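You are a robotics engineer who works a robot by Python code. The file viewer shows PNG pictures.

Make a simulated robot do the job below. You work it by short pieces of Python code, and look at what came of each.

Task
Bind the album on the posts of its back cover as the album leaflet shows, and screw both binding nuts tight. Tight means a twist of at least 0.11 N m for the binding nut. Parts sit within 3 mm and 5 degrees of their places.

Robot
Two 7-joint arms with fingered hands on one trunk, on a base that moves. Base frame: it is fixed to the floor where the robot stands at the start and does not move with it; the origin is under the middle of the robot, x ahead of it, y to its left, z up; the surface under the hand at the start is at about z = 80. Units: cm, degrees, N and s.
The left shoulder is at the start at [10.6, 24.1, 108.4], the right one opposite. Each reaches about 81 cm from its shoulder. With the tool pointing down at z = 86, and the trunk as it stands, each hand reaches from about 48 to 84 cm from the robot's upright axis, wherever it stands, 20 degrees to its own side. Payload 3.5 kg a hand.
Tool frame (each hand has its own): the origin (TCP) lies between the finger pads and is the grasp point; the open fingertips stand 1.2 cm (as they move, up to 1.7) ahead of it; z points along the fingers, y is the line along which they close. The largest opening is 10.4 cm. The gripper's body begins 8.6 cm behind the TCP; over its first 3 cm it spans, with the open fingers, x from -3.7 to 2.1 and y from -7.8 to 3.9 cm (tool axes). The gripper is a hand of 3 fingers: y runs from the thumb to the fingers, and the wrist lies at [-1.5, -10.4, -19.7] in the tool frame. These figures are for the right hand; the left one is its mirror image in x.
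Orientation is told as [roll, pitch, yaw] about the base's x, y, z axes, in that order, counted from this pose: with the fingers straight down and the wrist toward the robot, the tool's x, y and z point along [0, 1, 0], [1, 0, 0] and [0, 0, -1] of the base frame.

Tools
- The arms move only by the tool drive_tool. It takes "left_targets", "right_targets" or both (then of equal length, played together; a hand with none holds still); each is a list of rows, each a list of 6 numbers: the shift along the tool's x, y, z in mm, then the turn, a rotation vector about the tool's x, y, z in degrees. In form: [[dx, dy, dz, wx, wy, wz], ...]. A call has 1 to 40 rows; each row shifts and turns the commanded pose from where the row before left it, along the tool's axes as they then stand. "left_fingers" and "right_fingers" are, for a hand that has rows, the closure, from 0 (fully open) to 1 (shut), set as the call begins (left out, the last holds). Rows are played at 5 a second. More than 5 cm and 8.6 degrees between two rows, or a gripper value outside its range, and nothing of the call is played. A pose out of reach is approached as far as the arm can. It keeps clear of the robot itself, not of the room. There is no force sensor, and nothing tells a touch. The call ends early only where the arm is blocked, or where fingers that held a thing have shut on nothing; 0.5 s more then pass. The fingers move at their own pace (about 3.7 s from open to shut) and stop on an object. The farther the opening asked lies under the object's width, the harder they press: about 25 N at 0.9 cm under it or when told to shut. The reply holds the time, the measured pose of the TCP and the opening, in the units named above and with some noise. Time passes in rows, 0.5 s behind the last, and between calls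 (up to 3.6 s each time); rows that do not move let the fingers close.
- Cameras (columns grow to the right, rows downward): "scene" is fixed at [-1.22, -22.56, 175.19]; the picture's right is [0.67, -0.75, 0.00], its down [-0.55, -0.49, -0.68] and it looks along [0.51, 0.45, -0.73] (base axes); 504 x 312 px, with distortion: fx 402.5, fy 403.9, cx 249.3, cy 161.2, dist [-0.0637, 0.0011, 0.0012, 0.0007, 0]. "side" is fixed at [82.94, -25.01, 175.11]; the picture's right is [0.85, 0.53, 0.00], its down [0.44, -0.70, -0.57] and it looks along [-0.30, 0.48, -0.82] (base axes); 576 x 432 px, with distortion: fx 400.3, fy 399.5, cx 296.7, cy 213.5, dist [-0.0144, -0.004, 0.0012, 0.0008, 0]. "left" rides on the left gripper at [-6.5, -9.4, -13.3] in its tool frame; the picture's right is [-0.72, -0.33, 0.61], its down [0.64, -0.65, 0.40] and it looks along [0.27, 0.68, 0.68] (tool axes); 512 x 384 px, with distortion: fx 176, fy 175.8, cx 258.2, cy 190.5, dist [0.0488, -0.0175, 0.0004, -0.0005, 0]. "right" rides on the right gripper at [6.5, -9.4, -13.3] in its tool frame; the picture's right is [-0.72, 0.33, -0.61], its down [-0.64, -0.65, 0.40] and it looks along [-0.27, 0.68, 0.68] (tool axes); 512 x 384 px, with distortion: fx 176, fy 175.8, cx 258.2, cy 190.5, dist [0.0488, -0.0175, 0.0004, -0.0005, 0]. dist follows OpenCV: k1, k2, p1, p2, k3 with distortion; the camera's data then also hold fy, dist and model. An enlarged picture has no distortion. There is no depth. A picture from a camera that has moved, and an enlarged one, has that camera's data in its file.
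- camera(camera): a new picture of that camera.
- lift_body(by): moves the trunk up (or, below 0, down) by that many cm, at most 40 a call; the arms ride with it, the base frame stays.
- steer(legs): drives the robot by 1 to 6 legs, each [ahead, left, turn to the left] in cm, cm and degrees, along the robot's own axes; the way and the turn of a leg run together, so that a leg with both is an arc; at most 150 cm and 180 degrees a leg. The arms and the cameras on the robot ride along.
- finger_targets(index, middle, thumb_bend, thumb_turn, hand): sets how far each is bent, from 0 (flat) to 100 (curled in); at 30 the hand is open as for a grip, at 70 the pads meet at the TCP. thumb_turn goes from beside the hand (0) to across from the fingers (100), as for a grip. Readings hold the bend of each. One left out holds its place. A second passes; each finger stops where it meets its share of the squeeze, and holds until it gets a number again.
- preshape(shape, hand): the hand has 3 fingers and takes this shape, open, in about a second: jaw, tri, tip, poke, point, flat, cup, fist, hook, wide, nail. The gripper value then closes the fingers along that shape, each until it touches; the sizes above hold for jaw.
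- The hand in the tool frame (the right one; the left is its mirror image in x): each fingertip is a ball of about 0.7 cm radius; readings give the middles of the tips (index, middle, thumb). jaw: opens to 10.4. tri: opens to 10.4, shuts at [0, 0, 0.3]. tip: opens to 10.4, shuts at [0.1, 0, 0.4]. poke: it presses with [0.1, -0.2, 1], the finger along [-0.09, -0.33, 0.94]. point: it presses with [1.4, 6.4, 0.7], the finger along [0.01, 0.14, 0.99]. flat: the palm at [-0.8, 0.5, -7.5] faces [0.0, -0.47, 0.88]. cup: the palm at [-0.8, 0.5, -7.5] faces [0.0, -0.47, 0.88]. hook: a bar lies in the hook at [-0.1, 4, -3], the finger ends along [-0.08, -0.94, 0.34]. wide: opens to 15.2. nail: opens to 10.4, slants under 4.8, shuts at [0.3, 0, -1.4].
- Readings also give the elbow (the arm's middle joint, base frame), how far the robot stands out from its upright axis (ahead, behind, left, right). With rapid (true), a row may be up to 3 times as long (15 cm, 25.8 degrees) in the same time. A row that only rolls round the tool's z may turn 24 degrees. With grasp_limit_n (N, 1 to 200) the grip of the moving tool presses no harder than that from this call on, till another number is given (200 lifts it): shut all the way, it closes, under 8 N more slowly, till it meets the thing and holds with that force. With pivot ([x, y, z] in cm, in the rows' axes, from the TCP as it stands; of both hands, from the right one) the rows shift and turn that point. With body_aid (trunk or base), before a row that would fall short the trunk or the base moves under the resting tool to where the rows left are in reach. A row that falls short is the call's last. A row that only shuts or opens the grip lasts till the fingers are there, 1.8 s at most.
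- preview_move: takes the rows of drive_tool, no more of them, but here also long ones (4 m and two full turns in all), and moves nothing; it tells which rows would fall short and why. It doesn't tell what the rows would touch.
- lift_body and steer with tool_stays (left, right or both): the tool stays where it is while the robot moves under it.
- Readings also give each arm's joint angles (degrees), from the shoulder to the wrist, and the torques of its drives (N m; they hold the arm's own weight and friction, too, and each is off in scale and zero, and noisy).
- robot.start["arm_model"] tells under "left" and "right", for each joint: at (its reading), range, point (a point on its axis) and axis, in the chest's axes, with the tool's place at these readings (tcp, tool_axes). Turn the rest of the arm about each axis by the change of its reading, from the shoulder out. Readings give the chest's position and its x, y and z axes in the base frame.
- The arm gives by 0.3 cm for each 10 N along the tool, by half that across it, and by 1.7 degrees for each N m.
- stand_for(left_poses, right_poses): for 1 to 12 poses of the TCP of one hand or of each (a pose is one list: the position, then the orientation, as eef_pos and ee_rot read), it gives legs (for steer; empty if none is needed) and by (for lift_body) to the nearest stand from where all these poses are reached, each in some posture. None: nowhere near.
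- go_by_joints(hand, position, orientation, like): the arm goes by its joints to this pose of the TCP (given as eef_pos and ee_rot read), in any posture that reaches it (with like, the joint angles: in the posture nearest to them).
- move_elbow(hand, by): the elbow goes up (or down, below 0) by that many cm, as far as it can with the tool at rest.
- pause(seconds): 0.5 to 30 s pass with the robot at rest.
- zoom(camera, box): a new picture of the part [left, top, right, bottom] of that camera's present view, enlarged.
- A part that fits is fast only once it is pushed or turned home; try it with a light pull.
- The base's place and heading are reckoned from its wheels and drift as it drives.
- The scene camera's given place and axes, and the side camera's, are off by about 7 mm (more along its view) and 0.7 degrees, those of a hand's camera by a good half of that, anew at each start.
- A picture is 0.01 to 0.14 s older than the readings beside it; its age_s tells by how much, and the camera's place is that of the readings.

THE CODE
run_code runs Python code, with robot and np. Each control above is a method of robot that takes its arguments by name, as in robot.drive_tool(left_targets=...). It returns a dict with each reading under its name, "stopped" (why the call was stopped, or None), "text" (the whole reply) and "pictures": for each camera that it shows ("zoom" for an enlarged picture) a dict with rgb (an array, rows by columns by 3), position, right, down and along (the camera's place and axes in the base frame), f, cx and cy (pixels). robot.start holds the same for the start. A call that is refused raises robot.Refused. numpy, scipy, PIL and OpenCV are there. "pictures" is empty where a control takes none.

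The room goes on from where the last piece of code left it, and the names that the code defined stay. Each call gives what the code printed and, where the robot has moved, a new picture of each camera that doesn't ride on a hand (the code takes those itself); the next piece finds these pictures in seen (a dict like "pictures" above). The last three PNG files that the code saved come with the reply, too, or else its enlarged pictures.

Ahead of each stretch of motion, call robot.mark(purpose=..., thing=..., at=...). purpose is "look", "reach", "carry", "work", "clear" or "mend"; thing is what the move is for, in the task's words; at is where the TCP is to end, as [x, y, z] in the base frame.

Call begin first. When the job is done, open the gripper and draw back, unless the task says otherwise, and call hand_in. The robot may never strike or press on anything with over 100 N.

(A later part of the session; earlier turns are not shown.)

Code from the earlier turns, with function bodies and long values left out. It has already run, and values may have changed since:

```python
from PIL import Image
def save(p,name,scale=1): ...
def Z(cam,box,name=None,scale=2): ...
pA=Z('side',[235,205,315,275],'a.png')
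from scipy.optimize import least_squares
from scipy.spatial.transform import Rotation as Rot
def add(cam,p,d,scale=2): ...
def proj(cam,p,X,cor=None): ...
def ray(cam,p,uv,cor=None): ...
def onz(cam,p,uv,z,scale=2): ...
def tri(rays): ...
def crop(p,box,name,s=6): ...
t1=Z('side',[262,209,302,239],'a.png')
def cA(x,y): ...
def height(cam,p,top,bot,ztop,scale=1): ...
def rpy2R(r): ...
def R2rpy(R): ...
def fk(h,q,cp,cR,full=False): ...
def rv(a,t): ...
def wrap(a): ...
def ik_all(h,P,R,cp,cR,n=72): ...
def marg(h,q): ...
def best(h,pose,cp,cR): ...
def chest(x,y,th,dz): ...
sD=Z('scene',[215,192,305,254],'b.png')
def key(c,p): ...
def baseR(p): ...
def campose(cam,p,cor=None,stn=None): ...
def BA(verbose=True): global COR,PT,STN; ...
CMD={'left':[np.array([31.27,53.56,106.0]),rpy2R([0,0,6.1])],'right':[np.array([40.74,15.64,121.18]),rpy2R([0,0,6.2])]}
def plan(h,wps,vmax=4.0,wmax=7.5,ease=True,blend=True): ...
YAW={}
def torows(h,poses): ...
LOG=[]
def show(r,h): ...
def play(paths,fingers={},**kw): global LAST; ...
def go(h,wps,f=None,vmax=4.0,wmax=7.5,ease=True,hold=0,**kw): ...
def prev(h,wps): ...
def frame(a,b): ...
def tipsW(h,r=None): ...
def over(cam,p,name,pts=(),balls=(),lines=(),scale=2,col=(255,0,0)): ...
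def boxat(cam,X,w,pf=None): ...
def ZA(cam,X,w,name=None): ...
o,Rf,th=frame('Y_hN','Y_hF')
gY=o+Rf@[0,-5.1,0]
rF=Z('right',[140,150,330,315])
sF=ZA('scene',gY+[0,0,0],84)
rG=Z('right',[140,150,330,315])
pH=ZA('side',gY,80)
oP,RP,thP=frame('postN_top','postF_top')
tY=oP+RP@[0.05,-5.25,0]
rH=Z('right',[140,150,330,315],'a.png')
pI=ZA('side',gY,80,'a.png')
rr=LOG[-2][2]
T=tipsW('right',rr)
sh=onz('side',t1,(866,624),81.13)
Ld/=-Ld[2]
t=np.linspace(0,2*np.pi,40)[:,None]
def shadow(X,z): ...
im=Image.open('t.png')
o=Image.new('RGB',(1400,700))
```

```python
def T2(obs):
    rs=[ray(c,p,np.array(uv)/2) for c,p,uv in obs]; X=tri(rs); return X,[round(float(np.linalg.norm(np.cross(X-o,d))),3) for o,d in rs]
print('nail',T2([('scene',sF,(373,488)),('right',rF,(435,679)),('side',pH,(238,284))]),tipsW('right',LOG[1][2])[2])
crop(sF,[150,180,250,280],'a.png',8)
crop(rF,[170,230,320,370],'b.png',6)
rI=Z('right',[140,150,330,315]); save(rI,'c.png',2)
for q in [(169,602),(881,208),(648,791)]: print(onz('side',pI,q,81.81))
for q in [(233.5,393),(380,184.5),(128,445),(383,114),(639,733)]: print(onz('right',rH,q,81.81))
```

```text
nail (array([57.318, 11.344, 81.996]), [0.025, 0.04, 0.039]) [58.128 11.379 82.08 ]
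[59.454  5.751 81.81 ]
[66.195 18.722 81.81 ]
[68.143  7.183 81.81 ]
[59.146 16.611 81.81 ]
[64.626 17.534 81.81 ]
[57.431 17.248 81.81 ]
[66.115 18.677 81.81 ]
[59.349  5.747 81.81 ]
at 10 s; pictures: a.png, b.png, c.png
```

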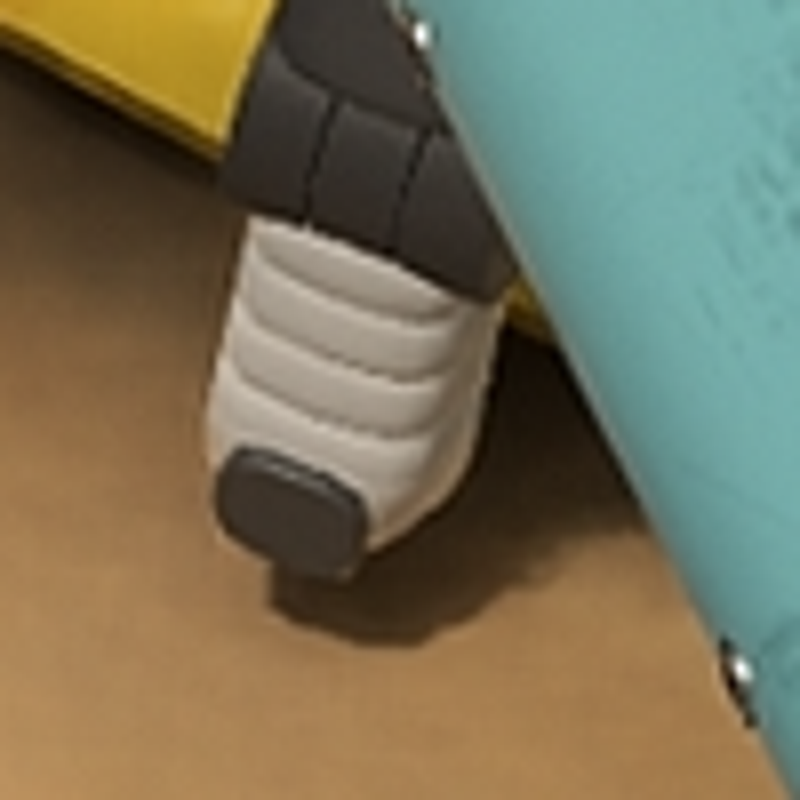

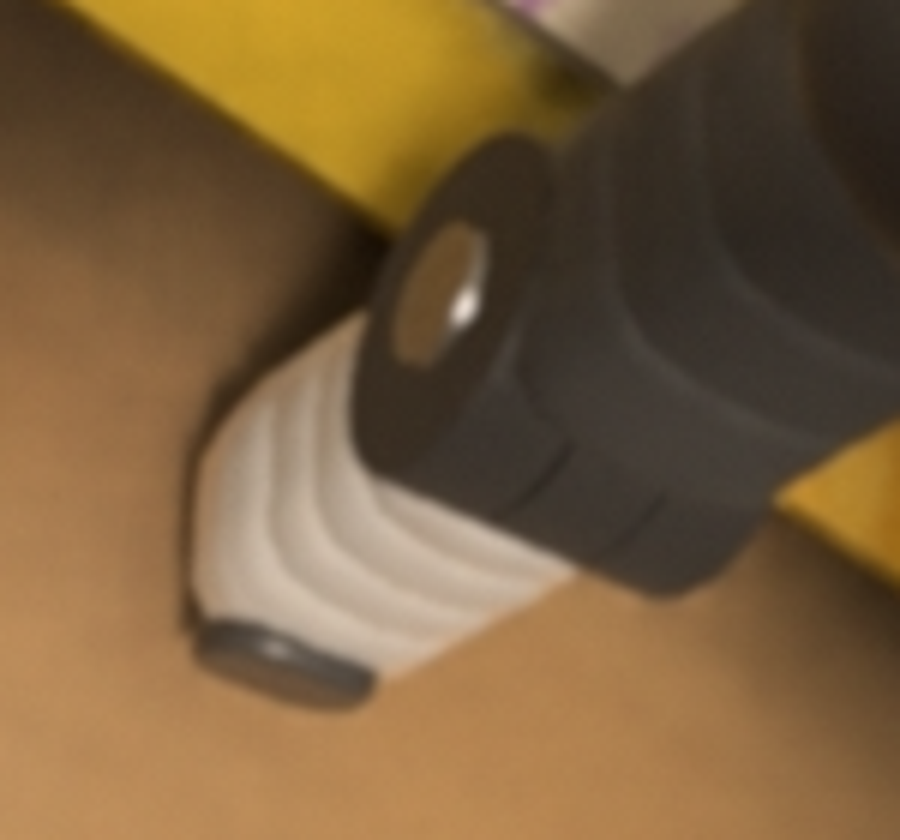

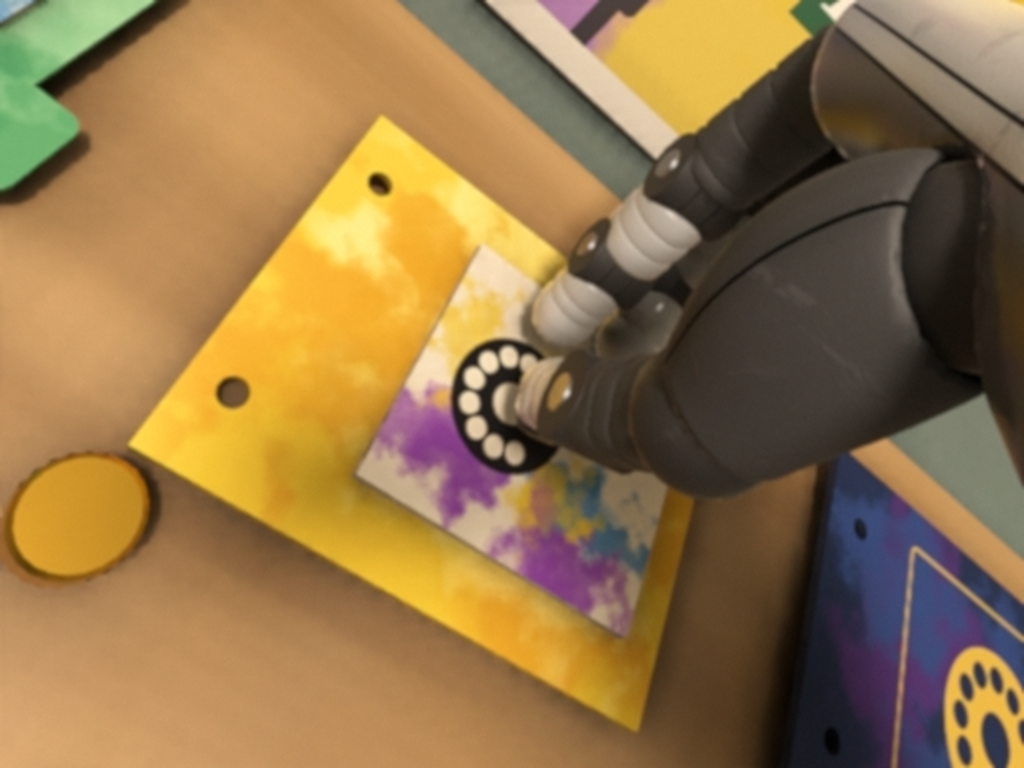

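```python
CMD['right']=[np.array([63.73,12.1,84.39]),rpy2R([0.05,0,6.62])]; YAW['right']=6.62
th=9.45; Rf=rv([0,0,1],np.radians(th)); oY=np.array([61.98,17.09,81.81]); gY=oY+Rf@[0,-5.15,0]; print(gY)
robot.mark(purpose='mend',thing='yellow page',at=[float(gY[0]),float(gY[1]),81.8])
p=np.linspace(np.r_[CMD['right'][0],0.05,0,6.62],[gY[0],gY[1],84.0,0,-0.7,th],15)[1:]
r=play({'right':p},{'right':0.04})
```

```text
[62.826 12.01  81.81 ]
right pos [62.75, 11.95, 84.15] rot [-0.1, -0.8, 9.1] err [-0.076 -0.06   0.15 ] gap 9.53 
 tips [[0.61, 5.64, 0.25], [-1.09, 5.63, 0.37], [0.06, -5.82, 0.12]] bend [33.0, 32.0, 34.0, 98.0] 
 q [99.6, 25.0, -92.5, 78.2, 55.1, -63.0, 59.7] tau [16.68, -0.05, 6.14, 0.45, -0.48, 0.37, -0.08] chest [2.05, 17.0, 108.9] stopped None t 12.9
at 13 s; pictures: scene, side
```

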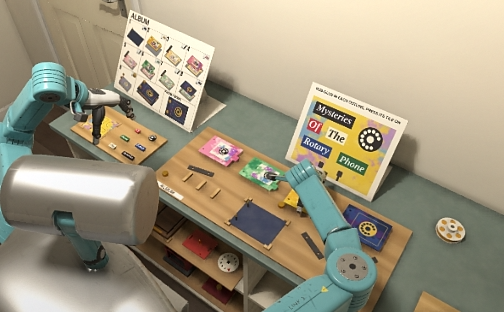

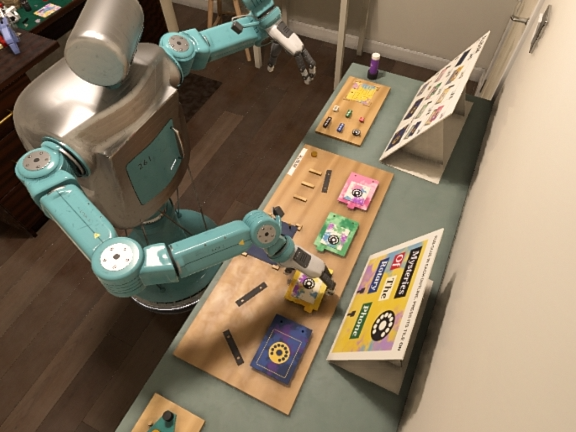

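```python
r=go('right',[[gY[0]+.08,gY[1]+.05,81.6,0.1,-0.7,th+.2]],vmax=1.0)
print(tipsW('right'))
rG=Z('right',[140,150,330,315]); over('right',rG,'a.png',[PT['nut1_top']],tipsW('right'))
pH=ZA('side',gY,80); over('side',pH,'b.png',[],tipsW('right'))
sG=ZA('scene',gY+[-4,0,0],60); save(sG,'c.png',2)
```

```text
right pos [62.77, 12.02, 81.86] rot [0.0, -1.1, 9.6] err [-0.136 -0.04   0.26 ] gap 9.47 
 tips [[0.61, 5.64, 0.25], [-1.09, 5.63, 0.37], [0.06, -5.82, 0.12]] bend [33.0, 32.0, 34.0, 98.0] 
 q [97.1, 24.5, -93.0, 77.1, 52.6, -60.6, 60.2] tau [13.96, -0.42, 4.84, 0.71, -0.11, 0.44, -0.08] chest [1.91, 16.96, 108.98] stopped None t 14.0
[[68.233 13.563 81.718]
 [68.509 11.885 81.598]
 [57.025 11.109 81.628]]
at 14 s; pictures: scene, side, a.png, b.png, c.png
```

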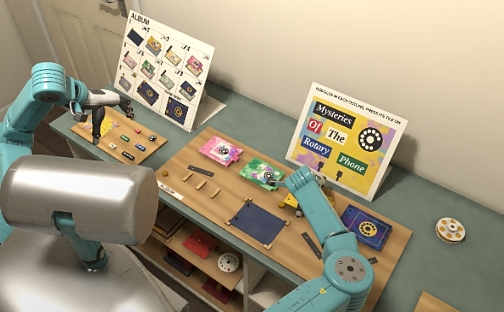

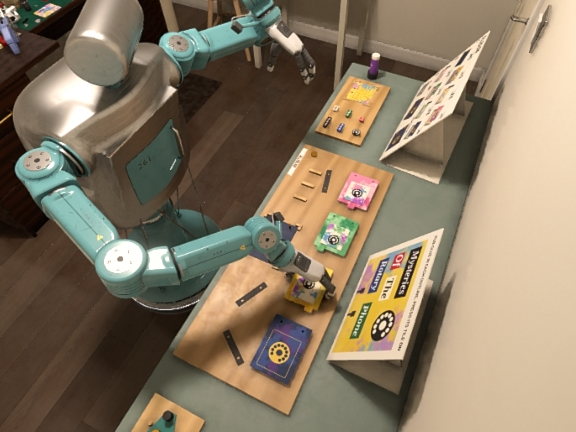

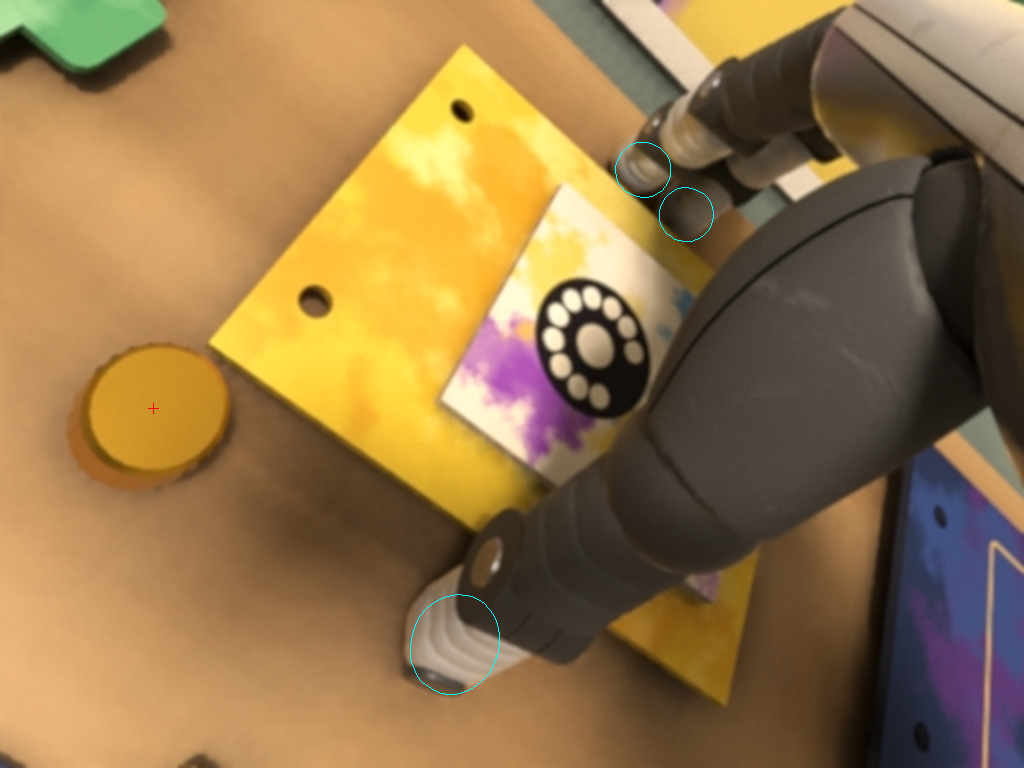

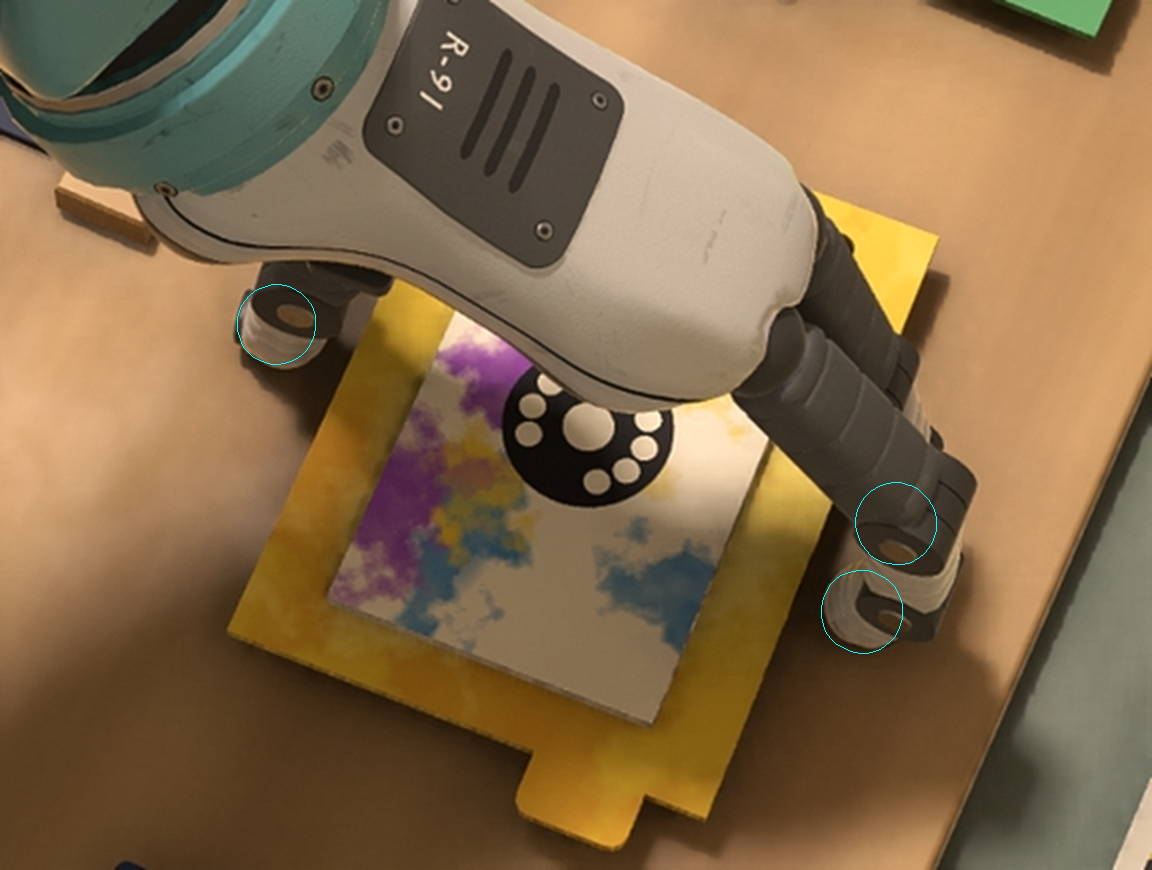

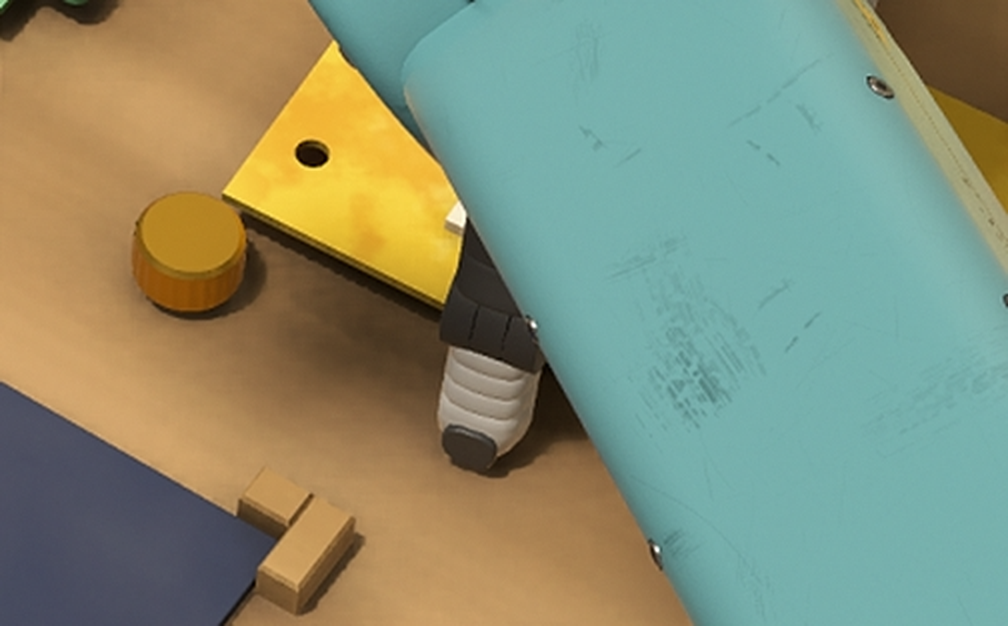

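```python
r=go('right',[[gY[0]+.08,gY[1]+.05,81.68,0.1,-0.7,th+.2]],f=0.3,hold=5,grasp_limit_n=5)
print(tipsW('right'))
rG=Z('right',[140,150,330,315]); over('right',rG,'a.png',[PT['nut1_top']],tipsW('right'))
pH=ZA('side',gY,80); over('side',pH,'b.png',[],tipsW('right'))
sG=ZA('scene',gY+[-4,0,0],60); save(sG,'c.png',2)
```

```text
right pos [62.74, 12.02, 81.87] rot [-0.1, -0.8, 9.6] err [-0.166 -0.04   0.19 ] gap 8.38 
 tips [[0.66, 4.84, 0.44], [-1.08, 5.05, 0.26], [0.03, -5.05, 0.34]] bend [39.0, 37.0, 38.0, 98.0] 
 q [97.2, 24.5, -92.8, 77.0, 53.0, -60.7, 59.9] tau [14.88, -0.35, 4.87, 0.14, -0.33, 0.31, -0.13] chest [1.93, 16.97, 108.97] stopped None t 15.8
[[67.408 13.478 81.496]
 [67.903 11.797 81.682]
 [57.761 11.208 81.459]]
at 16 s; pictures: scene, side, a.png, b.png, c.png
```

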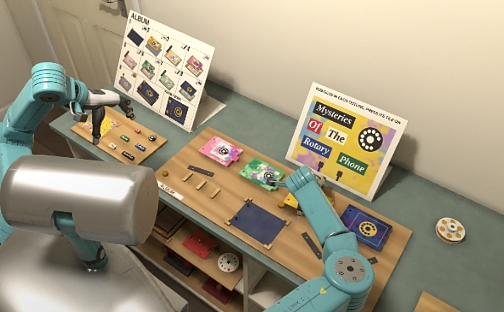

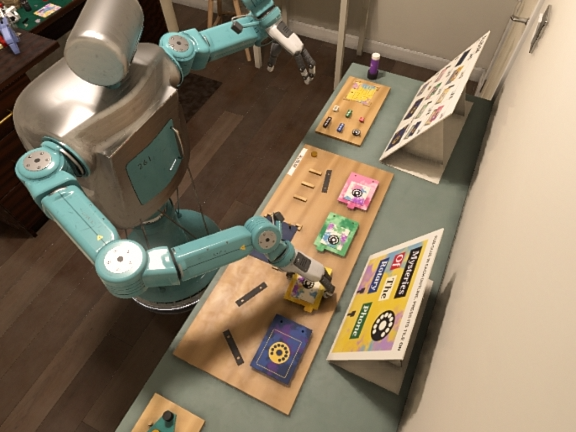

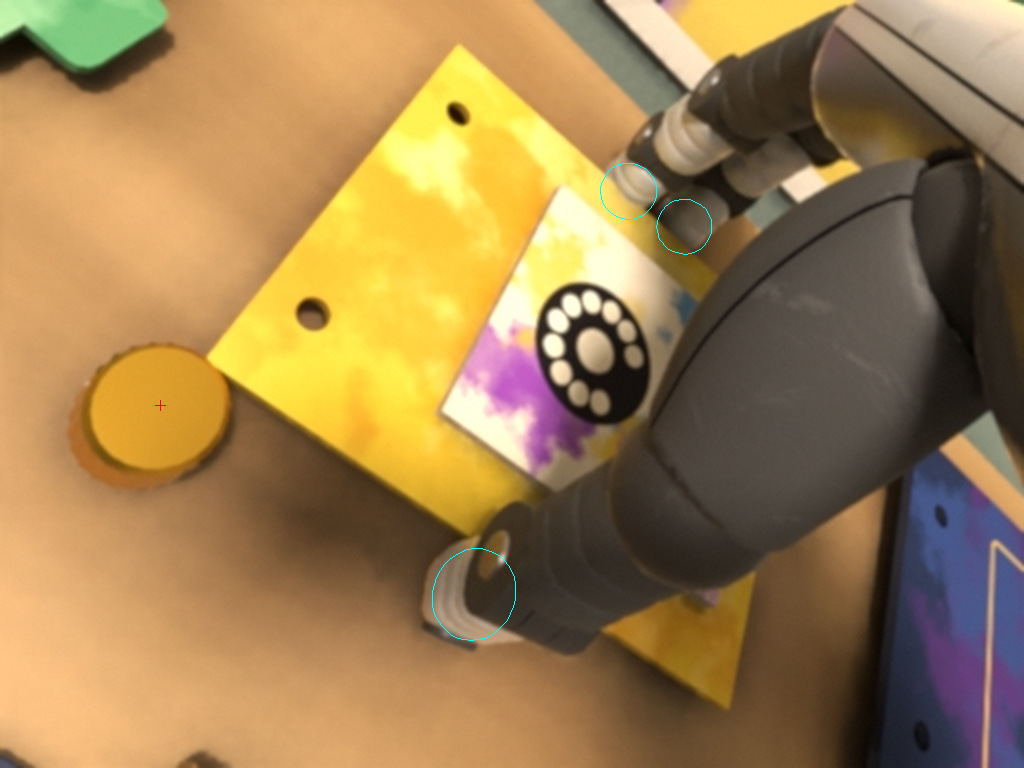

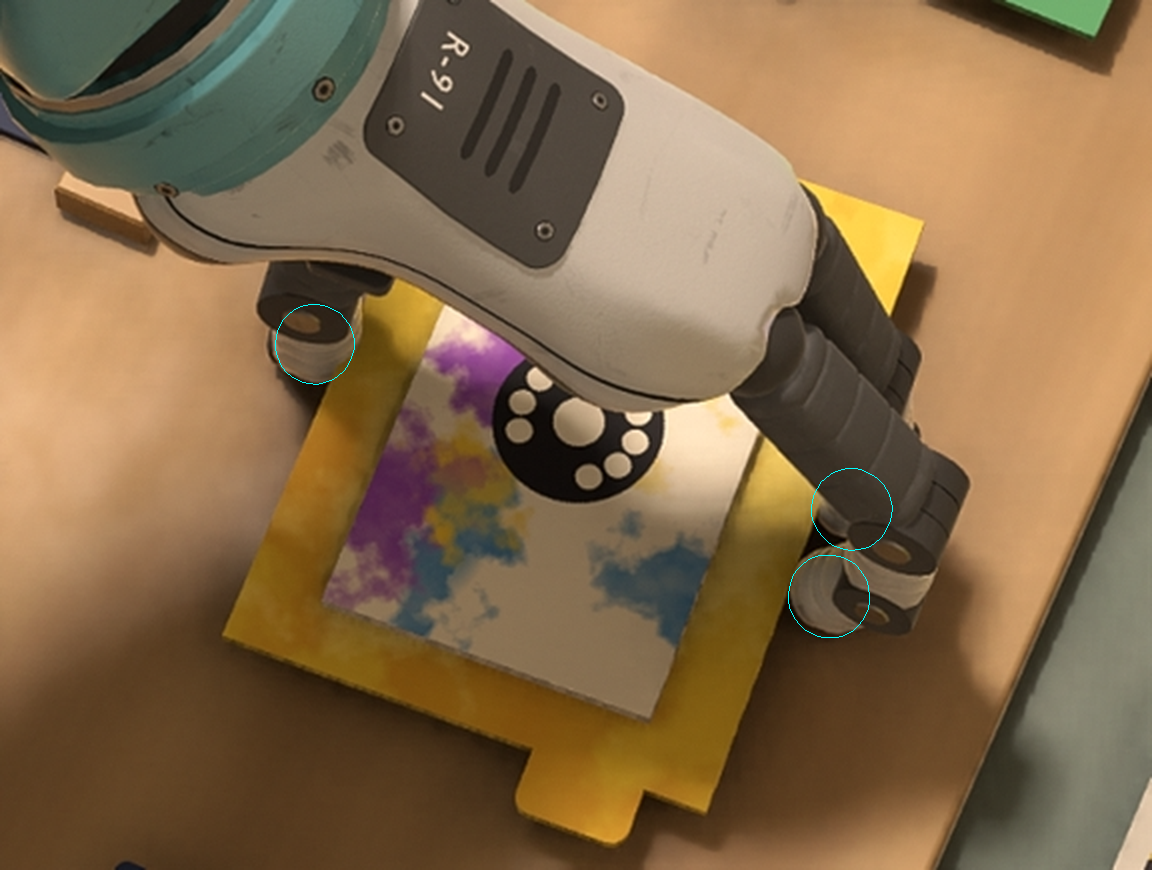

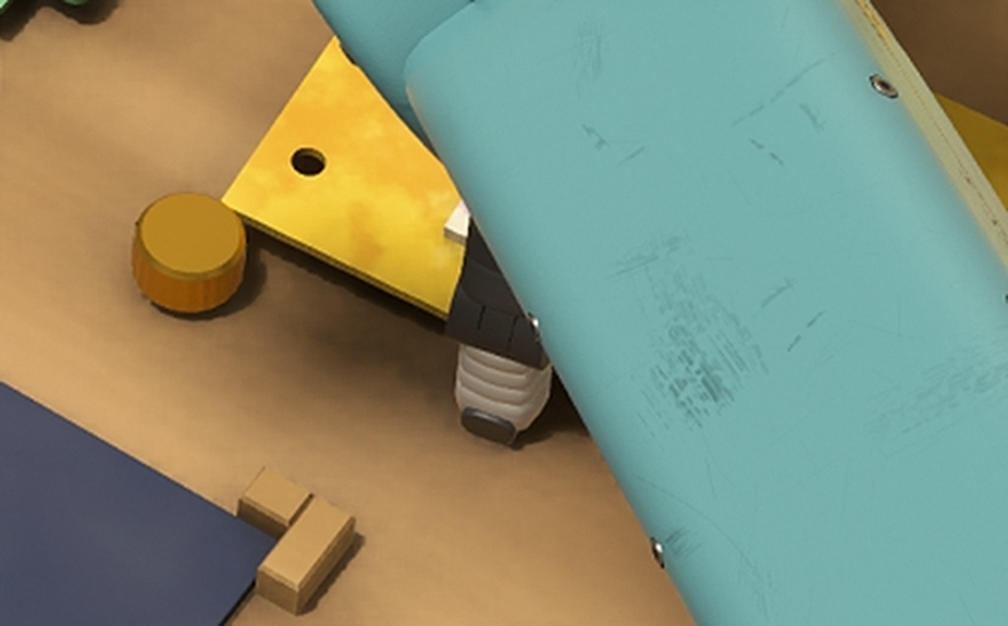

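```python
def model(pre):
    o,R,_=frame(pre+'_hN',pre+'_hF'); return {n[2:]:R.T@(v-o) for n,v in PT.items() if n.startswith(pre+'_')}
for k in 'YGPC': print(k,{n:v.round(2) for n,v in model(k).items()})
def fitbody(M,obs,x0,static=(),sig=0.06,level=None,pr=True):
    # obs: (cam,p,{name:uv2x}); static: same with names of PT; one free hand-camera station
    def cp(c,p,s):
        o,R=campose(c,p)
        if c in('left','right'): o=o+s[:3]; R=Rot.from_rotvec(np.radians(s[3:])).as_matrix()@R
        return o,R
    def res(x):
        r=[]; Rb=Rot.from_euler('xyz',x[3:6],degrees=True).as_matrix()
        for L,f in((obs,lambda n:x[:3]+Rb@M[n]),(static,lambda n:PT[n])):
            for c,p,d in L:
                o,R=cp(c,p,x[6:])
                for n,uv in d.items():
                    q=(f(n)-o)@R; r+=list((p['f']*q[:2]/q[2]+[p['cx'],p['cy']]-np.array(uv)/2)/max(.4,.01*p['f']/q[2]))
        r+=list(x[6:]/[sig,sig,sig,.07,.07,.07])
        if level: r+=list(x[3:5]/level)
        return np.array(r)
    s=least_squares(res,np.r_[x0,np.zeros(6)]); sd=np.sqrt(np.diag(np.linalg.pinv(s.jac.T@s.jac)))
    if pr: print('body',s.x[:6],'sd',sd[:6],'\nstn',s.x[6:],'res',s.fun.round(1))
    return s.x
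MY=model('Y'); MY['FR']=MY['NR']*[-1,1,1]
x=fitbody(MY,[('right',rG,dict(hN=(312.5,314),hF=(458,114),NL=(205,358),FL=(459,43),NR=(730,710),dial=(594.5,351))),('side',pH,dict(NR=(222,634),FL=(924,222),FR=(707,811),dial=(578.5,422))),('scene',sG,dict(hN=(308.5,162),NL=(220,203)))],[62,17,81.8,0,0,10],[('right',rG,dict(nut1_top=(159,408)))])
```

```text
Y {'FL': array([4.39, 0.9 , 0.01]), 'NL': array([-4.39,  0.9 , -0.  ]), 'NR': array([ -4.37, -10.8 ,  -0.  ]), 'dial': array([-0.01, -5.03,  0.31]), 'hF': array([ 2.79,  0.  , -0.  ]), 'hN': array([-2.79,  0.  ,  0.  ])}
G {'FL': array([ 4.39,  0.88, -0.  ]), 'FR': array([  4.38, -10.78,  -0.01]), 'NL': array([-4.39,  0.87, -0.01]), 'NR': array([ -4.38, -10.82,  -0.  ]), 'dial': array([-0.02, -7.41,  0.31]), 'hF': array([ 2.79, -0.  , -0.  ]), 'hN': array([-2.79,  0.  ,  0.  ])}
P {'FR': array([  4.41, -10.81,  -0.  ]), 'NL': array([-4.4 ,  0.89, -0.  ]), 'NR': array([ -4.38, -10.83,  -0.01]), 'dial': array([ 0.02, -6.25,  0.31]), 'hF': array([ 2.8, -0. , -0. ]), 'hN': array([-2.8, -0. ,  0. ])}
C {'dial': array([-0.01, -6.73,  0.  ]), 'hF': array([ 2.8, -0. , -0. ]), 'hN': array([-2.8,  0. ,  0. ])}
body [61.74  17.06  81.964  0.484 -0.036 10.829] sd [0.009 0.007 0.015 0.136 0.177 0.057] 
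stn [ 0.021  0.01   0.034 -0.052 -0.012  0.071] res [-0.1 -0.4  0.2 -0.5 -0.8  1.6 -0.8  1.4  0.4 -0.8  1.7 -0.7  1.2  1.8  1.5 -0.3 -3.2  0.8  0.9 -1.5 -0.5 -0.3 -0.8 -0.3 -0.2 -0.7  0.4  0.2  0.6 -0.7 -0.2
  1. ]
at 16 s; pictures: none, as the robot has not moved
```

```python
robot.mark(purpose='carry',thing='yellow page',at=[float(tY[0]),float(tY[1]),82.2])
r=go('right',[[gY[0]+.05,gY[1]+.05,84.6,0.1,-0.7,th+.2]],vmax=0.8)
rH=Z('right',[140,150,330,315],'a.png')
```

```text
right pos [62.8, 11.9, 84.7] rot [0.0, -0.6, 9.6] err [-0.076 -0.16   0.1  ] gap 8.22 
 tips [[0.62, 4.74, 0.3], [-1.1, 4.97, 0.43], [0.12, -4.99, 0.22]] bend [39.0, 37.0, 38.0, 98.0] 
 q [99.5, 25.2, -91.1, 78.4, 55.2, -63.7, 58.4] tau [16.76, -0.5, 6.19, 0.29, -0.43, 0.49, -0.12] chest [2.05, 17.06, 108.85] stopped None t 17.2
at 17 s; pictures: scene, side, a.png
```

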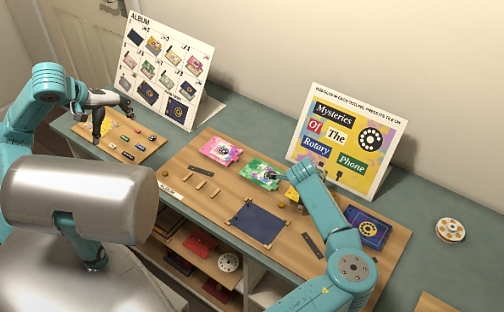

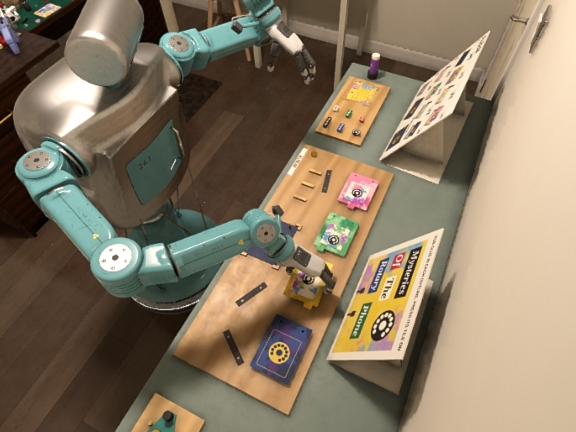

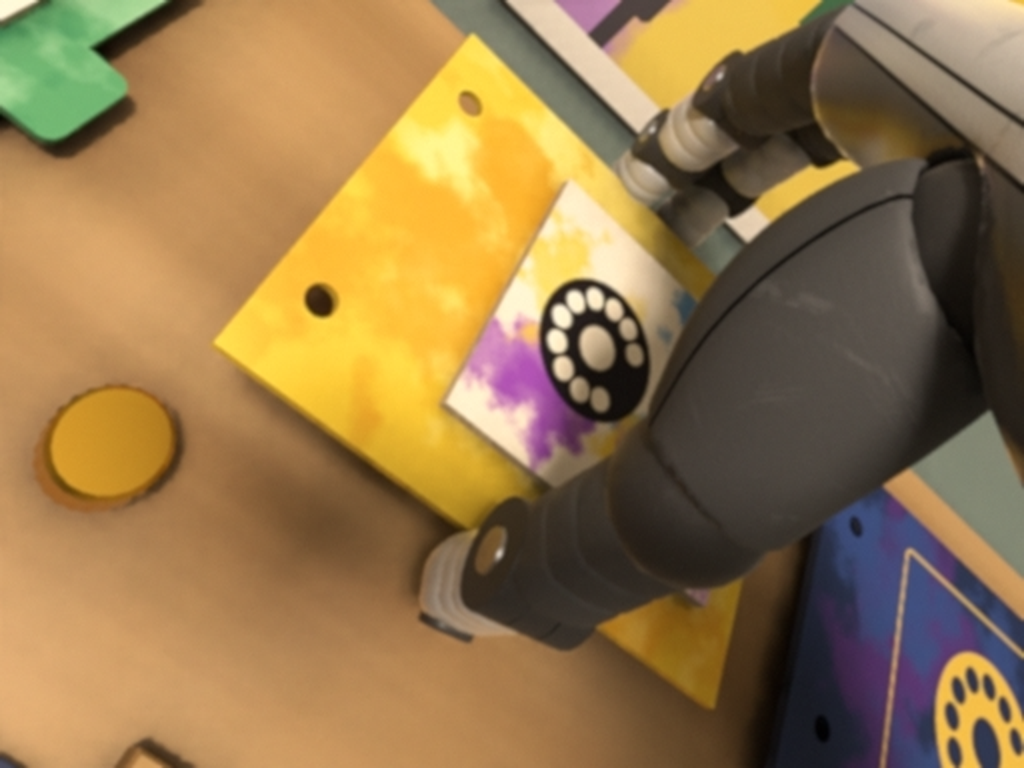

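```python
pH=ZA('side',gY+[0,0,3],80,'a.png')
sG=ZA('scene',gY+[-1,0,3],84,'b.png')
rI=Z('right',[140,150,330,315],'c.png')
```

```text
at 17 s; pictures: a.png, b.png, c.png
```

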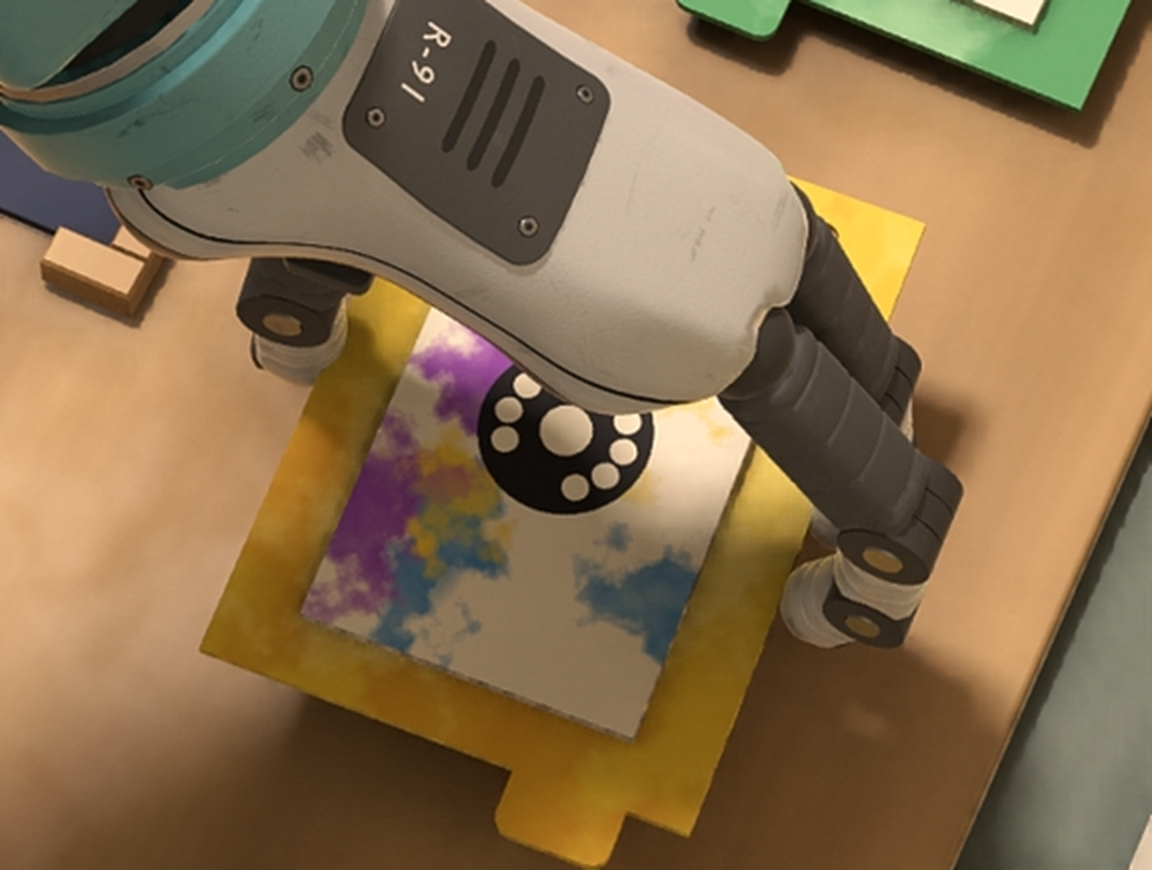

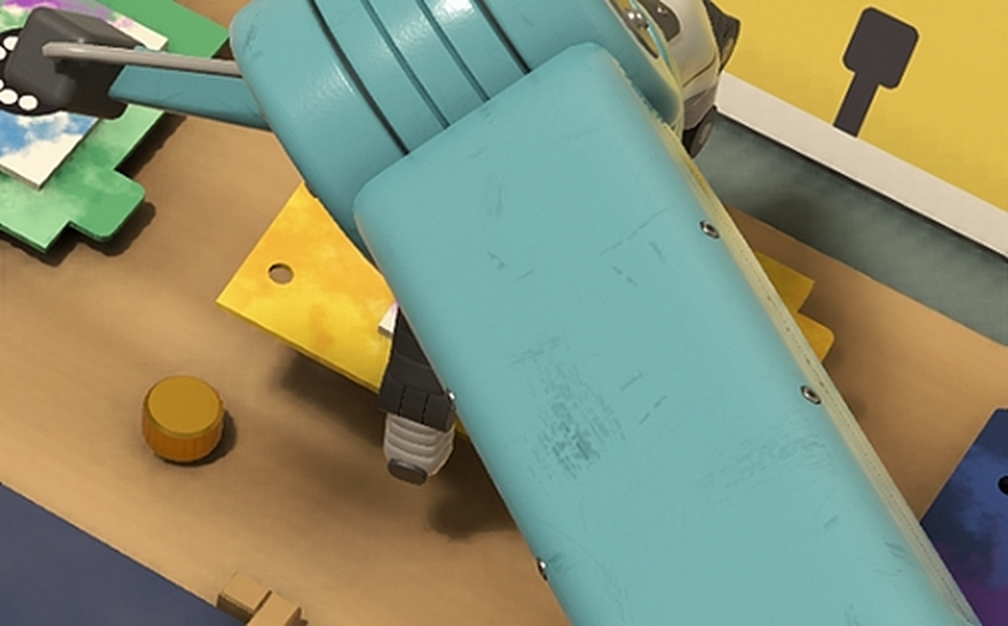

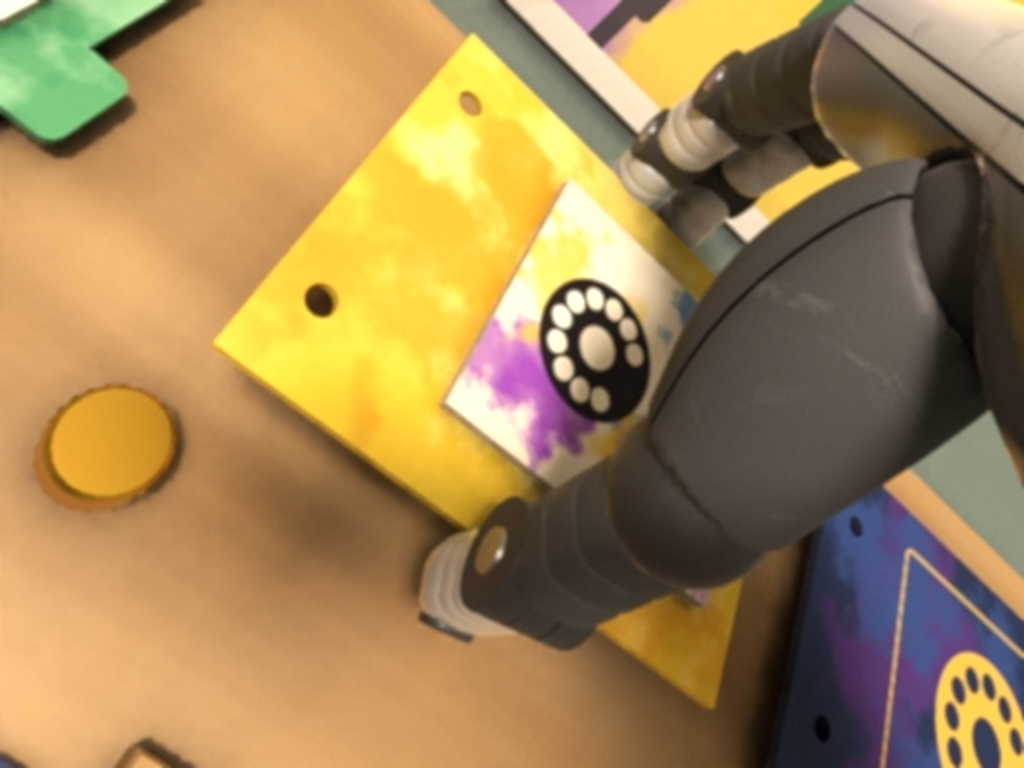

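```python
def pagemodel(vd): return {k:np.array(v,float) for k,v in dict(hN=[-2.795,0,0],hF=[2.795,0,0],NL=[-4.39,.89,0],FL=[4.39,.89,0],NR=[-4.39,-10.81,0],FR=[4.39,-10.81,0],dial=[0,vd,.305]).items()}
MY=pagemodel(-5.03);MG=pagemodel(-7.41);MP=pagemodel(-6.24)
x=fitbody(MY,[('right',rI,dict(hN=(321.5,300),hF=(471,103),NL=(213,344),FL=(472,32),NR=(713,710),dial=(597,347))),('side',pH,dict(NR=(200,650),FL=(925,224),FR=(689,835),dial=(566,430))),('scene',sG,dict(hN=(280.5,273),NL=(216,301),FR=(815,283)))],[62,17,84.8,0,0,10],[('right',rI,dict(nut1_top=(112,443),C_hF=(856,526),C_hN=(822.5,729)))])
def bodyR(e): return Rot.from_euler('xyz',e,degrees=True).as_matrix()
def aim(h,x,tp,te):
    # hand pose that takes body from pose x to position tp, euler te
    D=bodyR(te)@bodyR(x[3:6]).T; P=np.array(tp)+D@(CMD[h][0]-x[:3]); e=R2rpy(D@CMD[h][1]); e[2]=YAW[h]+wrap(te[2]-x[5])+wrap(e[2]-YAW[h]-wrap(te[2]-x[5])); return np.r_[P,e]
print(aim('right',x,oP+[0,0,.8],[0,0,thP]))
```

```text
body [61.848 16.999 85.05   4.029 -0.518  9.893] sd [0.008 0.006 0.016 0.112 0.15  0.057] 
stn [ 0.119  0.123  0.083 -0.069 -0.023 -0.026] res [-0.6  0.1 -1.4 -0.   0.3 -1.7  0.3  0.9  0.5 -1.1 -0.1  0.7 -1.9  0.9  0.5 -2.  -0.6  1.3  0.4 -0.2  0.   0.6 -0.4  0.   1.2 -0.7  0.   0.   0.5  0.7  0.9
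  0.6  2.   2.   1.4 -1.  -0.3 -0.4]
[47.569 18.632 84.523 -3.931 -0.198  6.404]
at 17 s; pictures: none, as the robot has not moved
```

```python
w=aim('right',x,oP+[0,0,0.9],[0.5,0,thP])
mid=(np.r_[CMD['right'][0],R2rpy(CMD['right'][1])]+w)/2+[0,0,1.0,0,0,0]
r=go('right',[mid,w],vmax=2.5)
rI=Z('right',[110,135,330,315],'c.png')
pH=ZA('side',oP+[0,-4,0],96,'a.png')
sG=ZA('scene',oP+[0,-3,0],84,'b.png')
```

```text
right pos [47.51, 18.57, 84.77] rot [-3.2, -0.1, 6.4] err [-0.058 -0.063  0.192] gap 8.42 
 tips [[0.53, 4.8, 0.45], [-1.1, 4.97, 0.43], [0.06, -5.0, 0.34]] bend [38.0, 37.0, 38.0, 98.0] 
 q [101.2, 19.5, -94.6, 107.8, 48.6, -88.1, 89.4] tau [13.99, -1.13, 6.49, 0.42, -0.53, 0.15, -0.15] chest [2.06, 17.05, 108.84] stopped None t 19.5
at 20 s; pictures: scene, side, c.png, a.png, b.png
```

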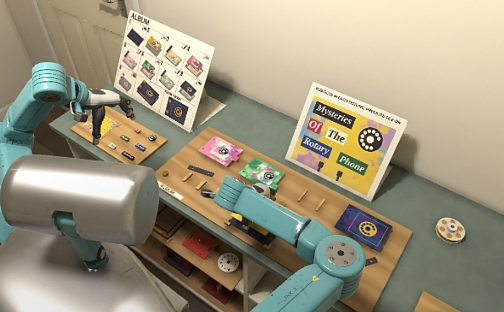

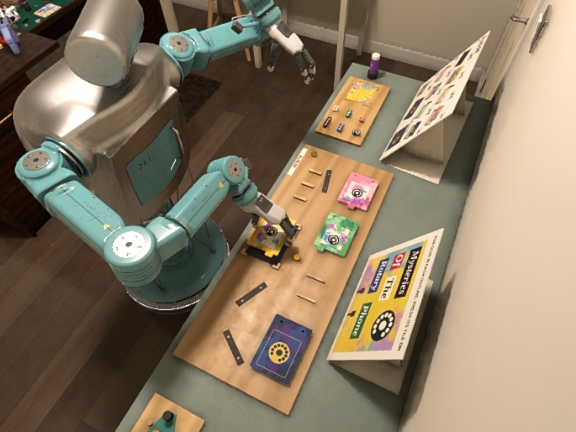

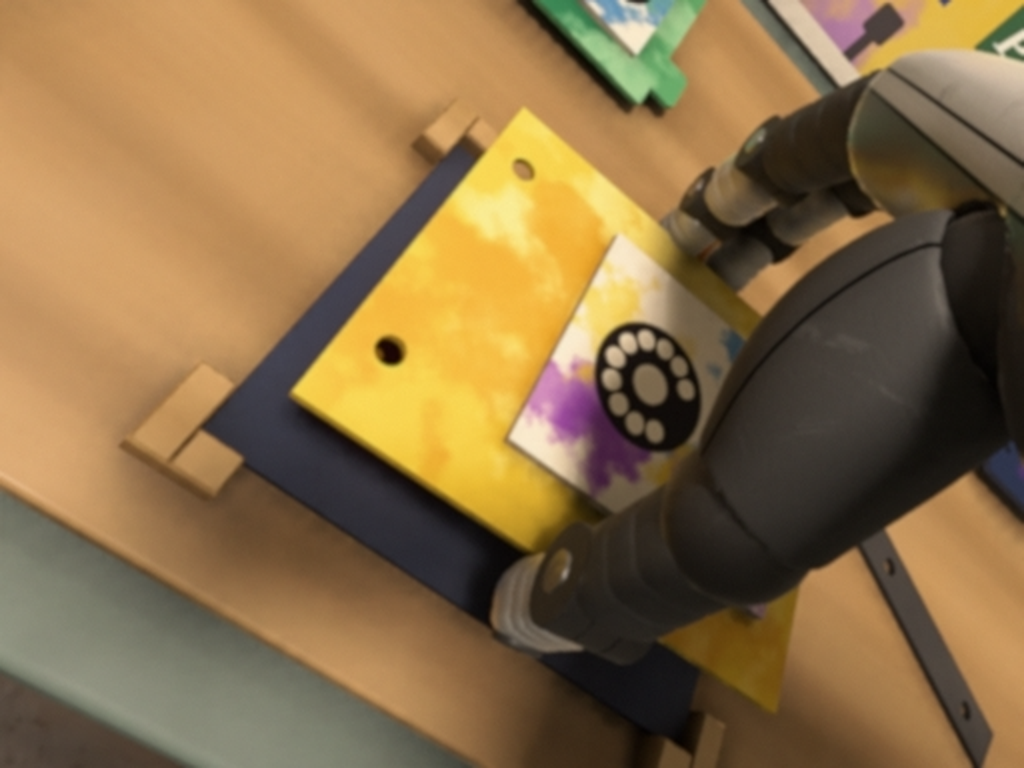

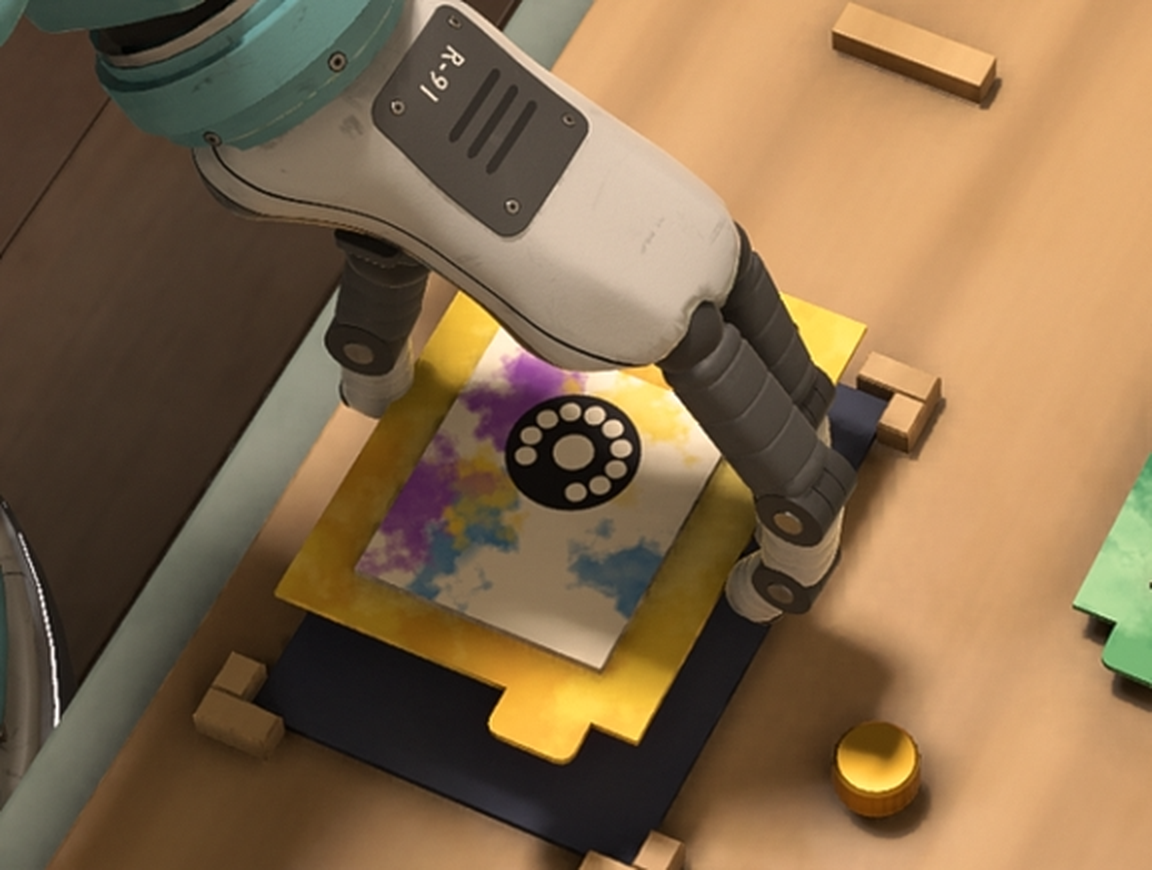

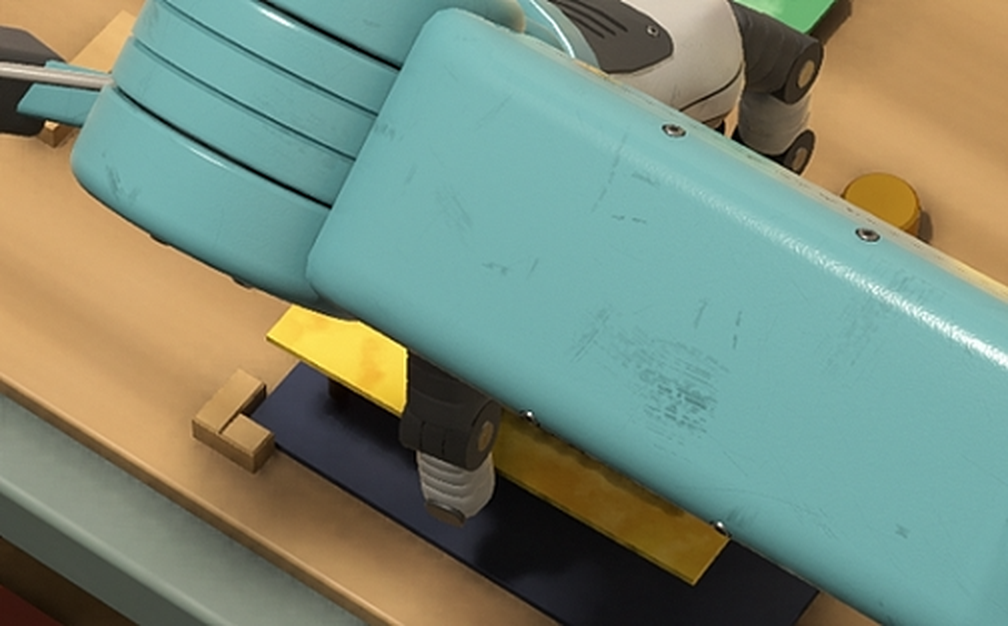

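```python
for n,a,b in [('BNL_o',(472,77),(140,302)),('BFL_o',(916,251),(383,43)),('BNL_a',(540,103),(182,258)),('BNL_b',(436,134),(191,332)),('BFL_a',(845,225),(342,80))]:
    PT[n],e=T2([('side',pA,a),('scene',sD,b)]); print(n,PT[n],e,proj('right',rI,PT[n])*2)
def report(x,M):
    Rb=bodyR(x[3:6])
    for a,b in(('hN','postN_top'),('hF','postF_top')): print(a,'-post',x[:3]+Rb@M[a]-PT[b])
x=fitbody(MY,[('right',rI,dict(hN=(390.5,350.5),hF=(524,170),NL=(290,396),FL=(525,106),NR=(776,713),dial=(650,383.5))),('side',pH,dict(NR=(275,594),FL=(868,326),FR=(637,742),dial=(572.5,452.5))),('scene',sG,dict(NL=(266,336),NR=(694,581)))],np.r_[oP,0,0,6],[('right',rI,dict(S1_h1=(889.5,567),S1_h2=(965.5,711),G_NR=(640,104),BNL_o=(122,442),BNL_a=(203,363),BNL_b=(213,497)))]); report(x,MY)
x2=fitbody(MY,[('side',pH,dict(NR=(275,594),FL=(868,326),FR=(637,742),dial=(572.5,452.5))),('scene',sG,dict(NL=(266,336),NR=(694,581)))],np.r_[oP,0,0,6]); report(x2,MY)
```

```text
BNL_o [40.985 25.135 81.517] [0.005, 0.005] [123.245 439.6  ]
BFL_o [52.18  26.301 81.619] [0.089, 0.089] [461.9    98.455]
BNL_a [42.773 25.269 81.633] [0.027, 0.027] [205.211 361.182]
BNL_b [41.205 23.376 81.568] [0.005, 0.005] [213.981 495.469]
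BFL_a [50.412 26.218 81.512] [0.004, 0.004] [421.669 133.173]
body [46.767 23.583 84.573 -1.606  1.012  7.735] sd [0.01  0.007 0.017 0.13  0.175 0.057] 
stn [ 0.015  0.004  0.064  0.014 -0.035 -0.067] res [ 1.8  2.1 -0.5 -2.8  4.5 -1.6 -1.9 -2.5 -4.8  1.7 -0.4  2.7 -0.7 -3.9 -3.4  3.5  2.1 -2.4  1.9 -0.5 -0.9  2.8  2.2 -1.2  1.6 -0.5  2.4 -0.1 -1.5  0.7 -0.8
 -0.5  0.3  0.1 -1.2  0.2  0.3  0.1  1.1  0.2 -0.5 -1. ]
hN -post [-0.055 -0.112  0.803]
hF -post [-0.061 -0.005  0.707]
body [46.814 23.579 84.666 -0.847  0.286  7.469] sd [0.016 0.011 0.024 0.151 0.288 0.089] 
stn [0. 0. 0. 0. 0. 0.] res [-0.3 -1.3 -1.6  0.8  0.8 -1.1  2.2 -0.2  0.1 -0.9  1.4  2.3  0.   0.   0.   0.   0.   0. ]
hN -post [-0.011 -0.104  0.86 ]
hF -post [-0.013 -0.022  0.835]
at 20 s; pictures: none, as the robot has not moved
```

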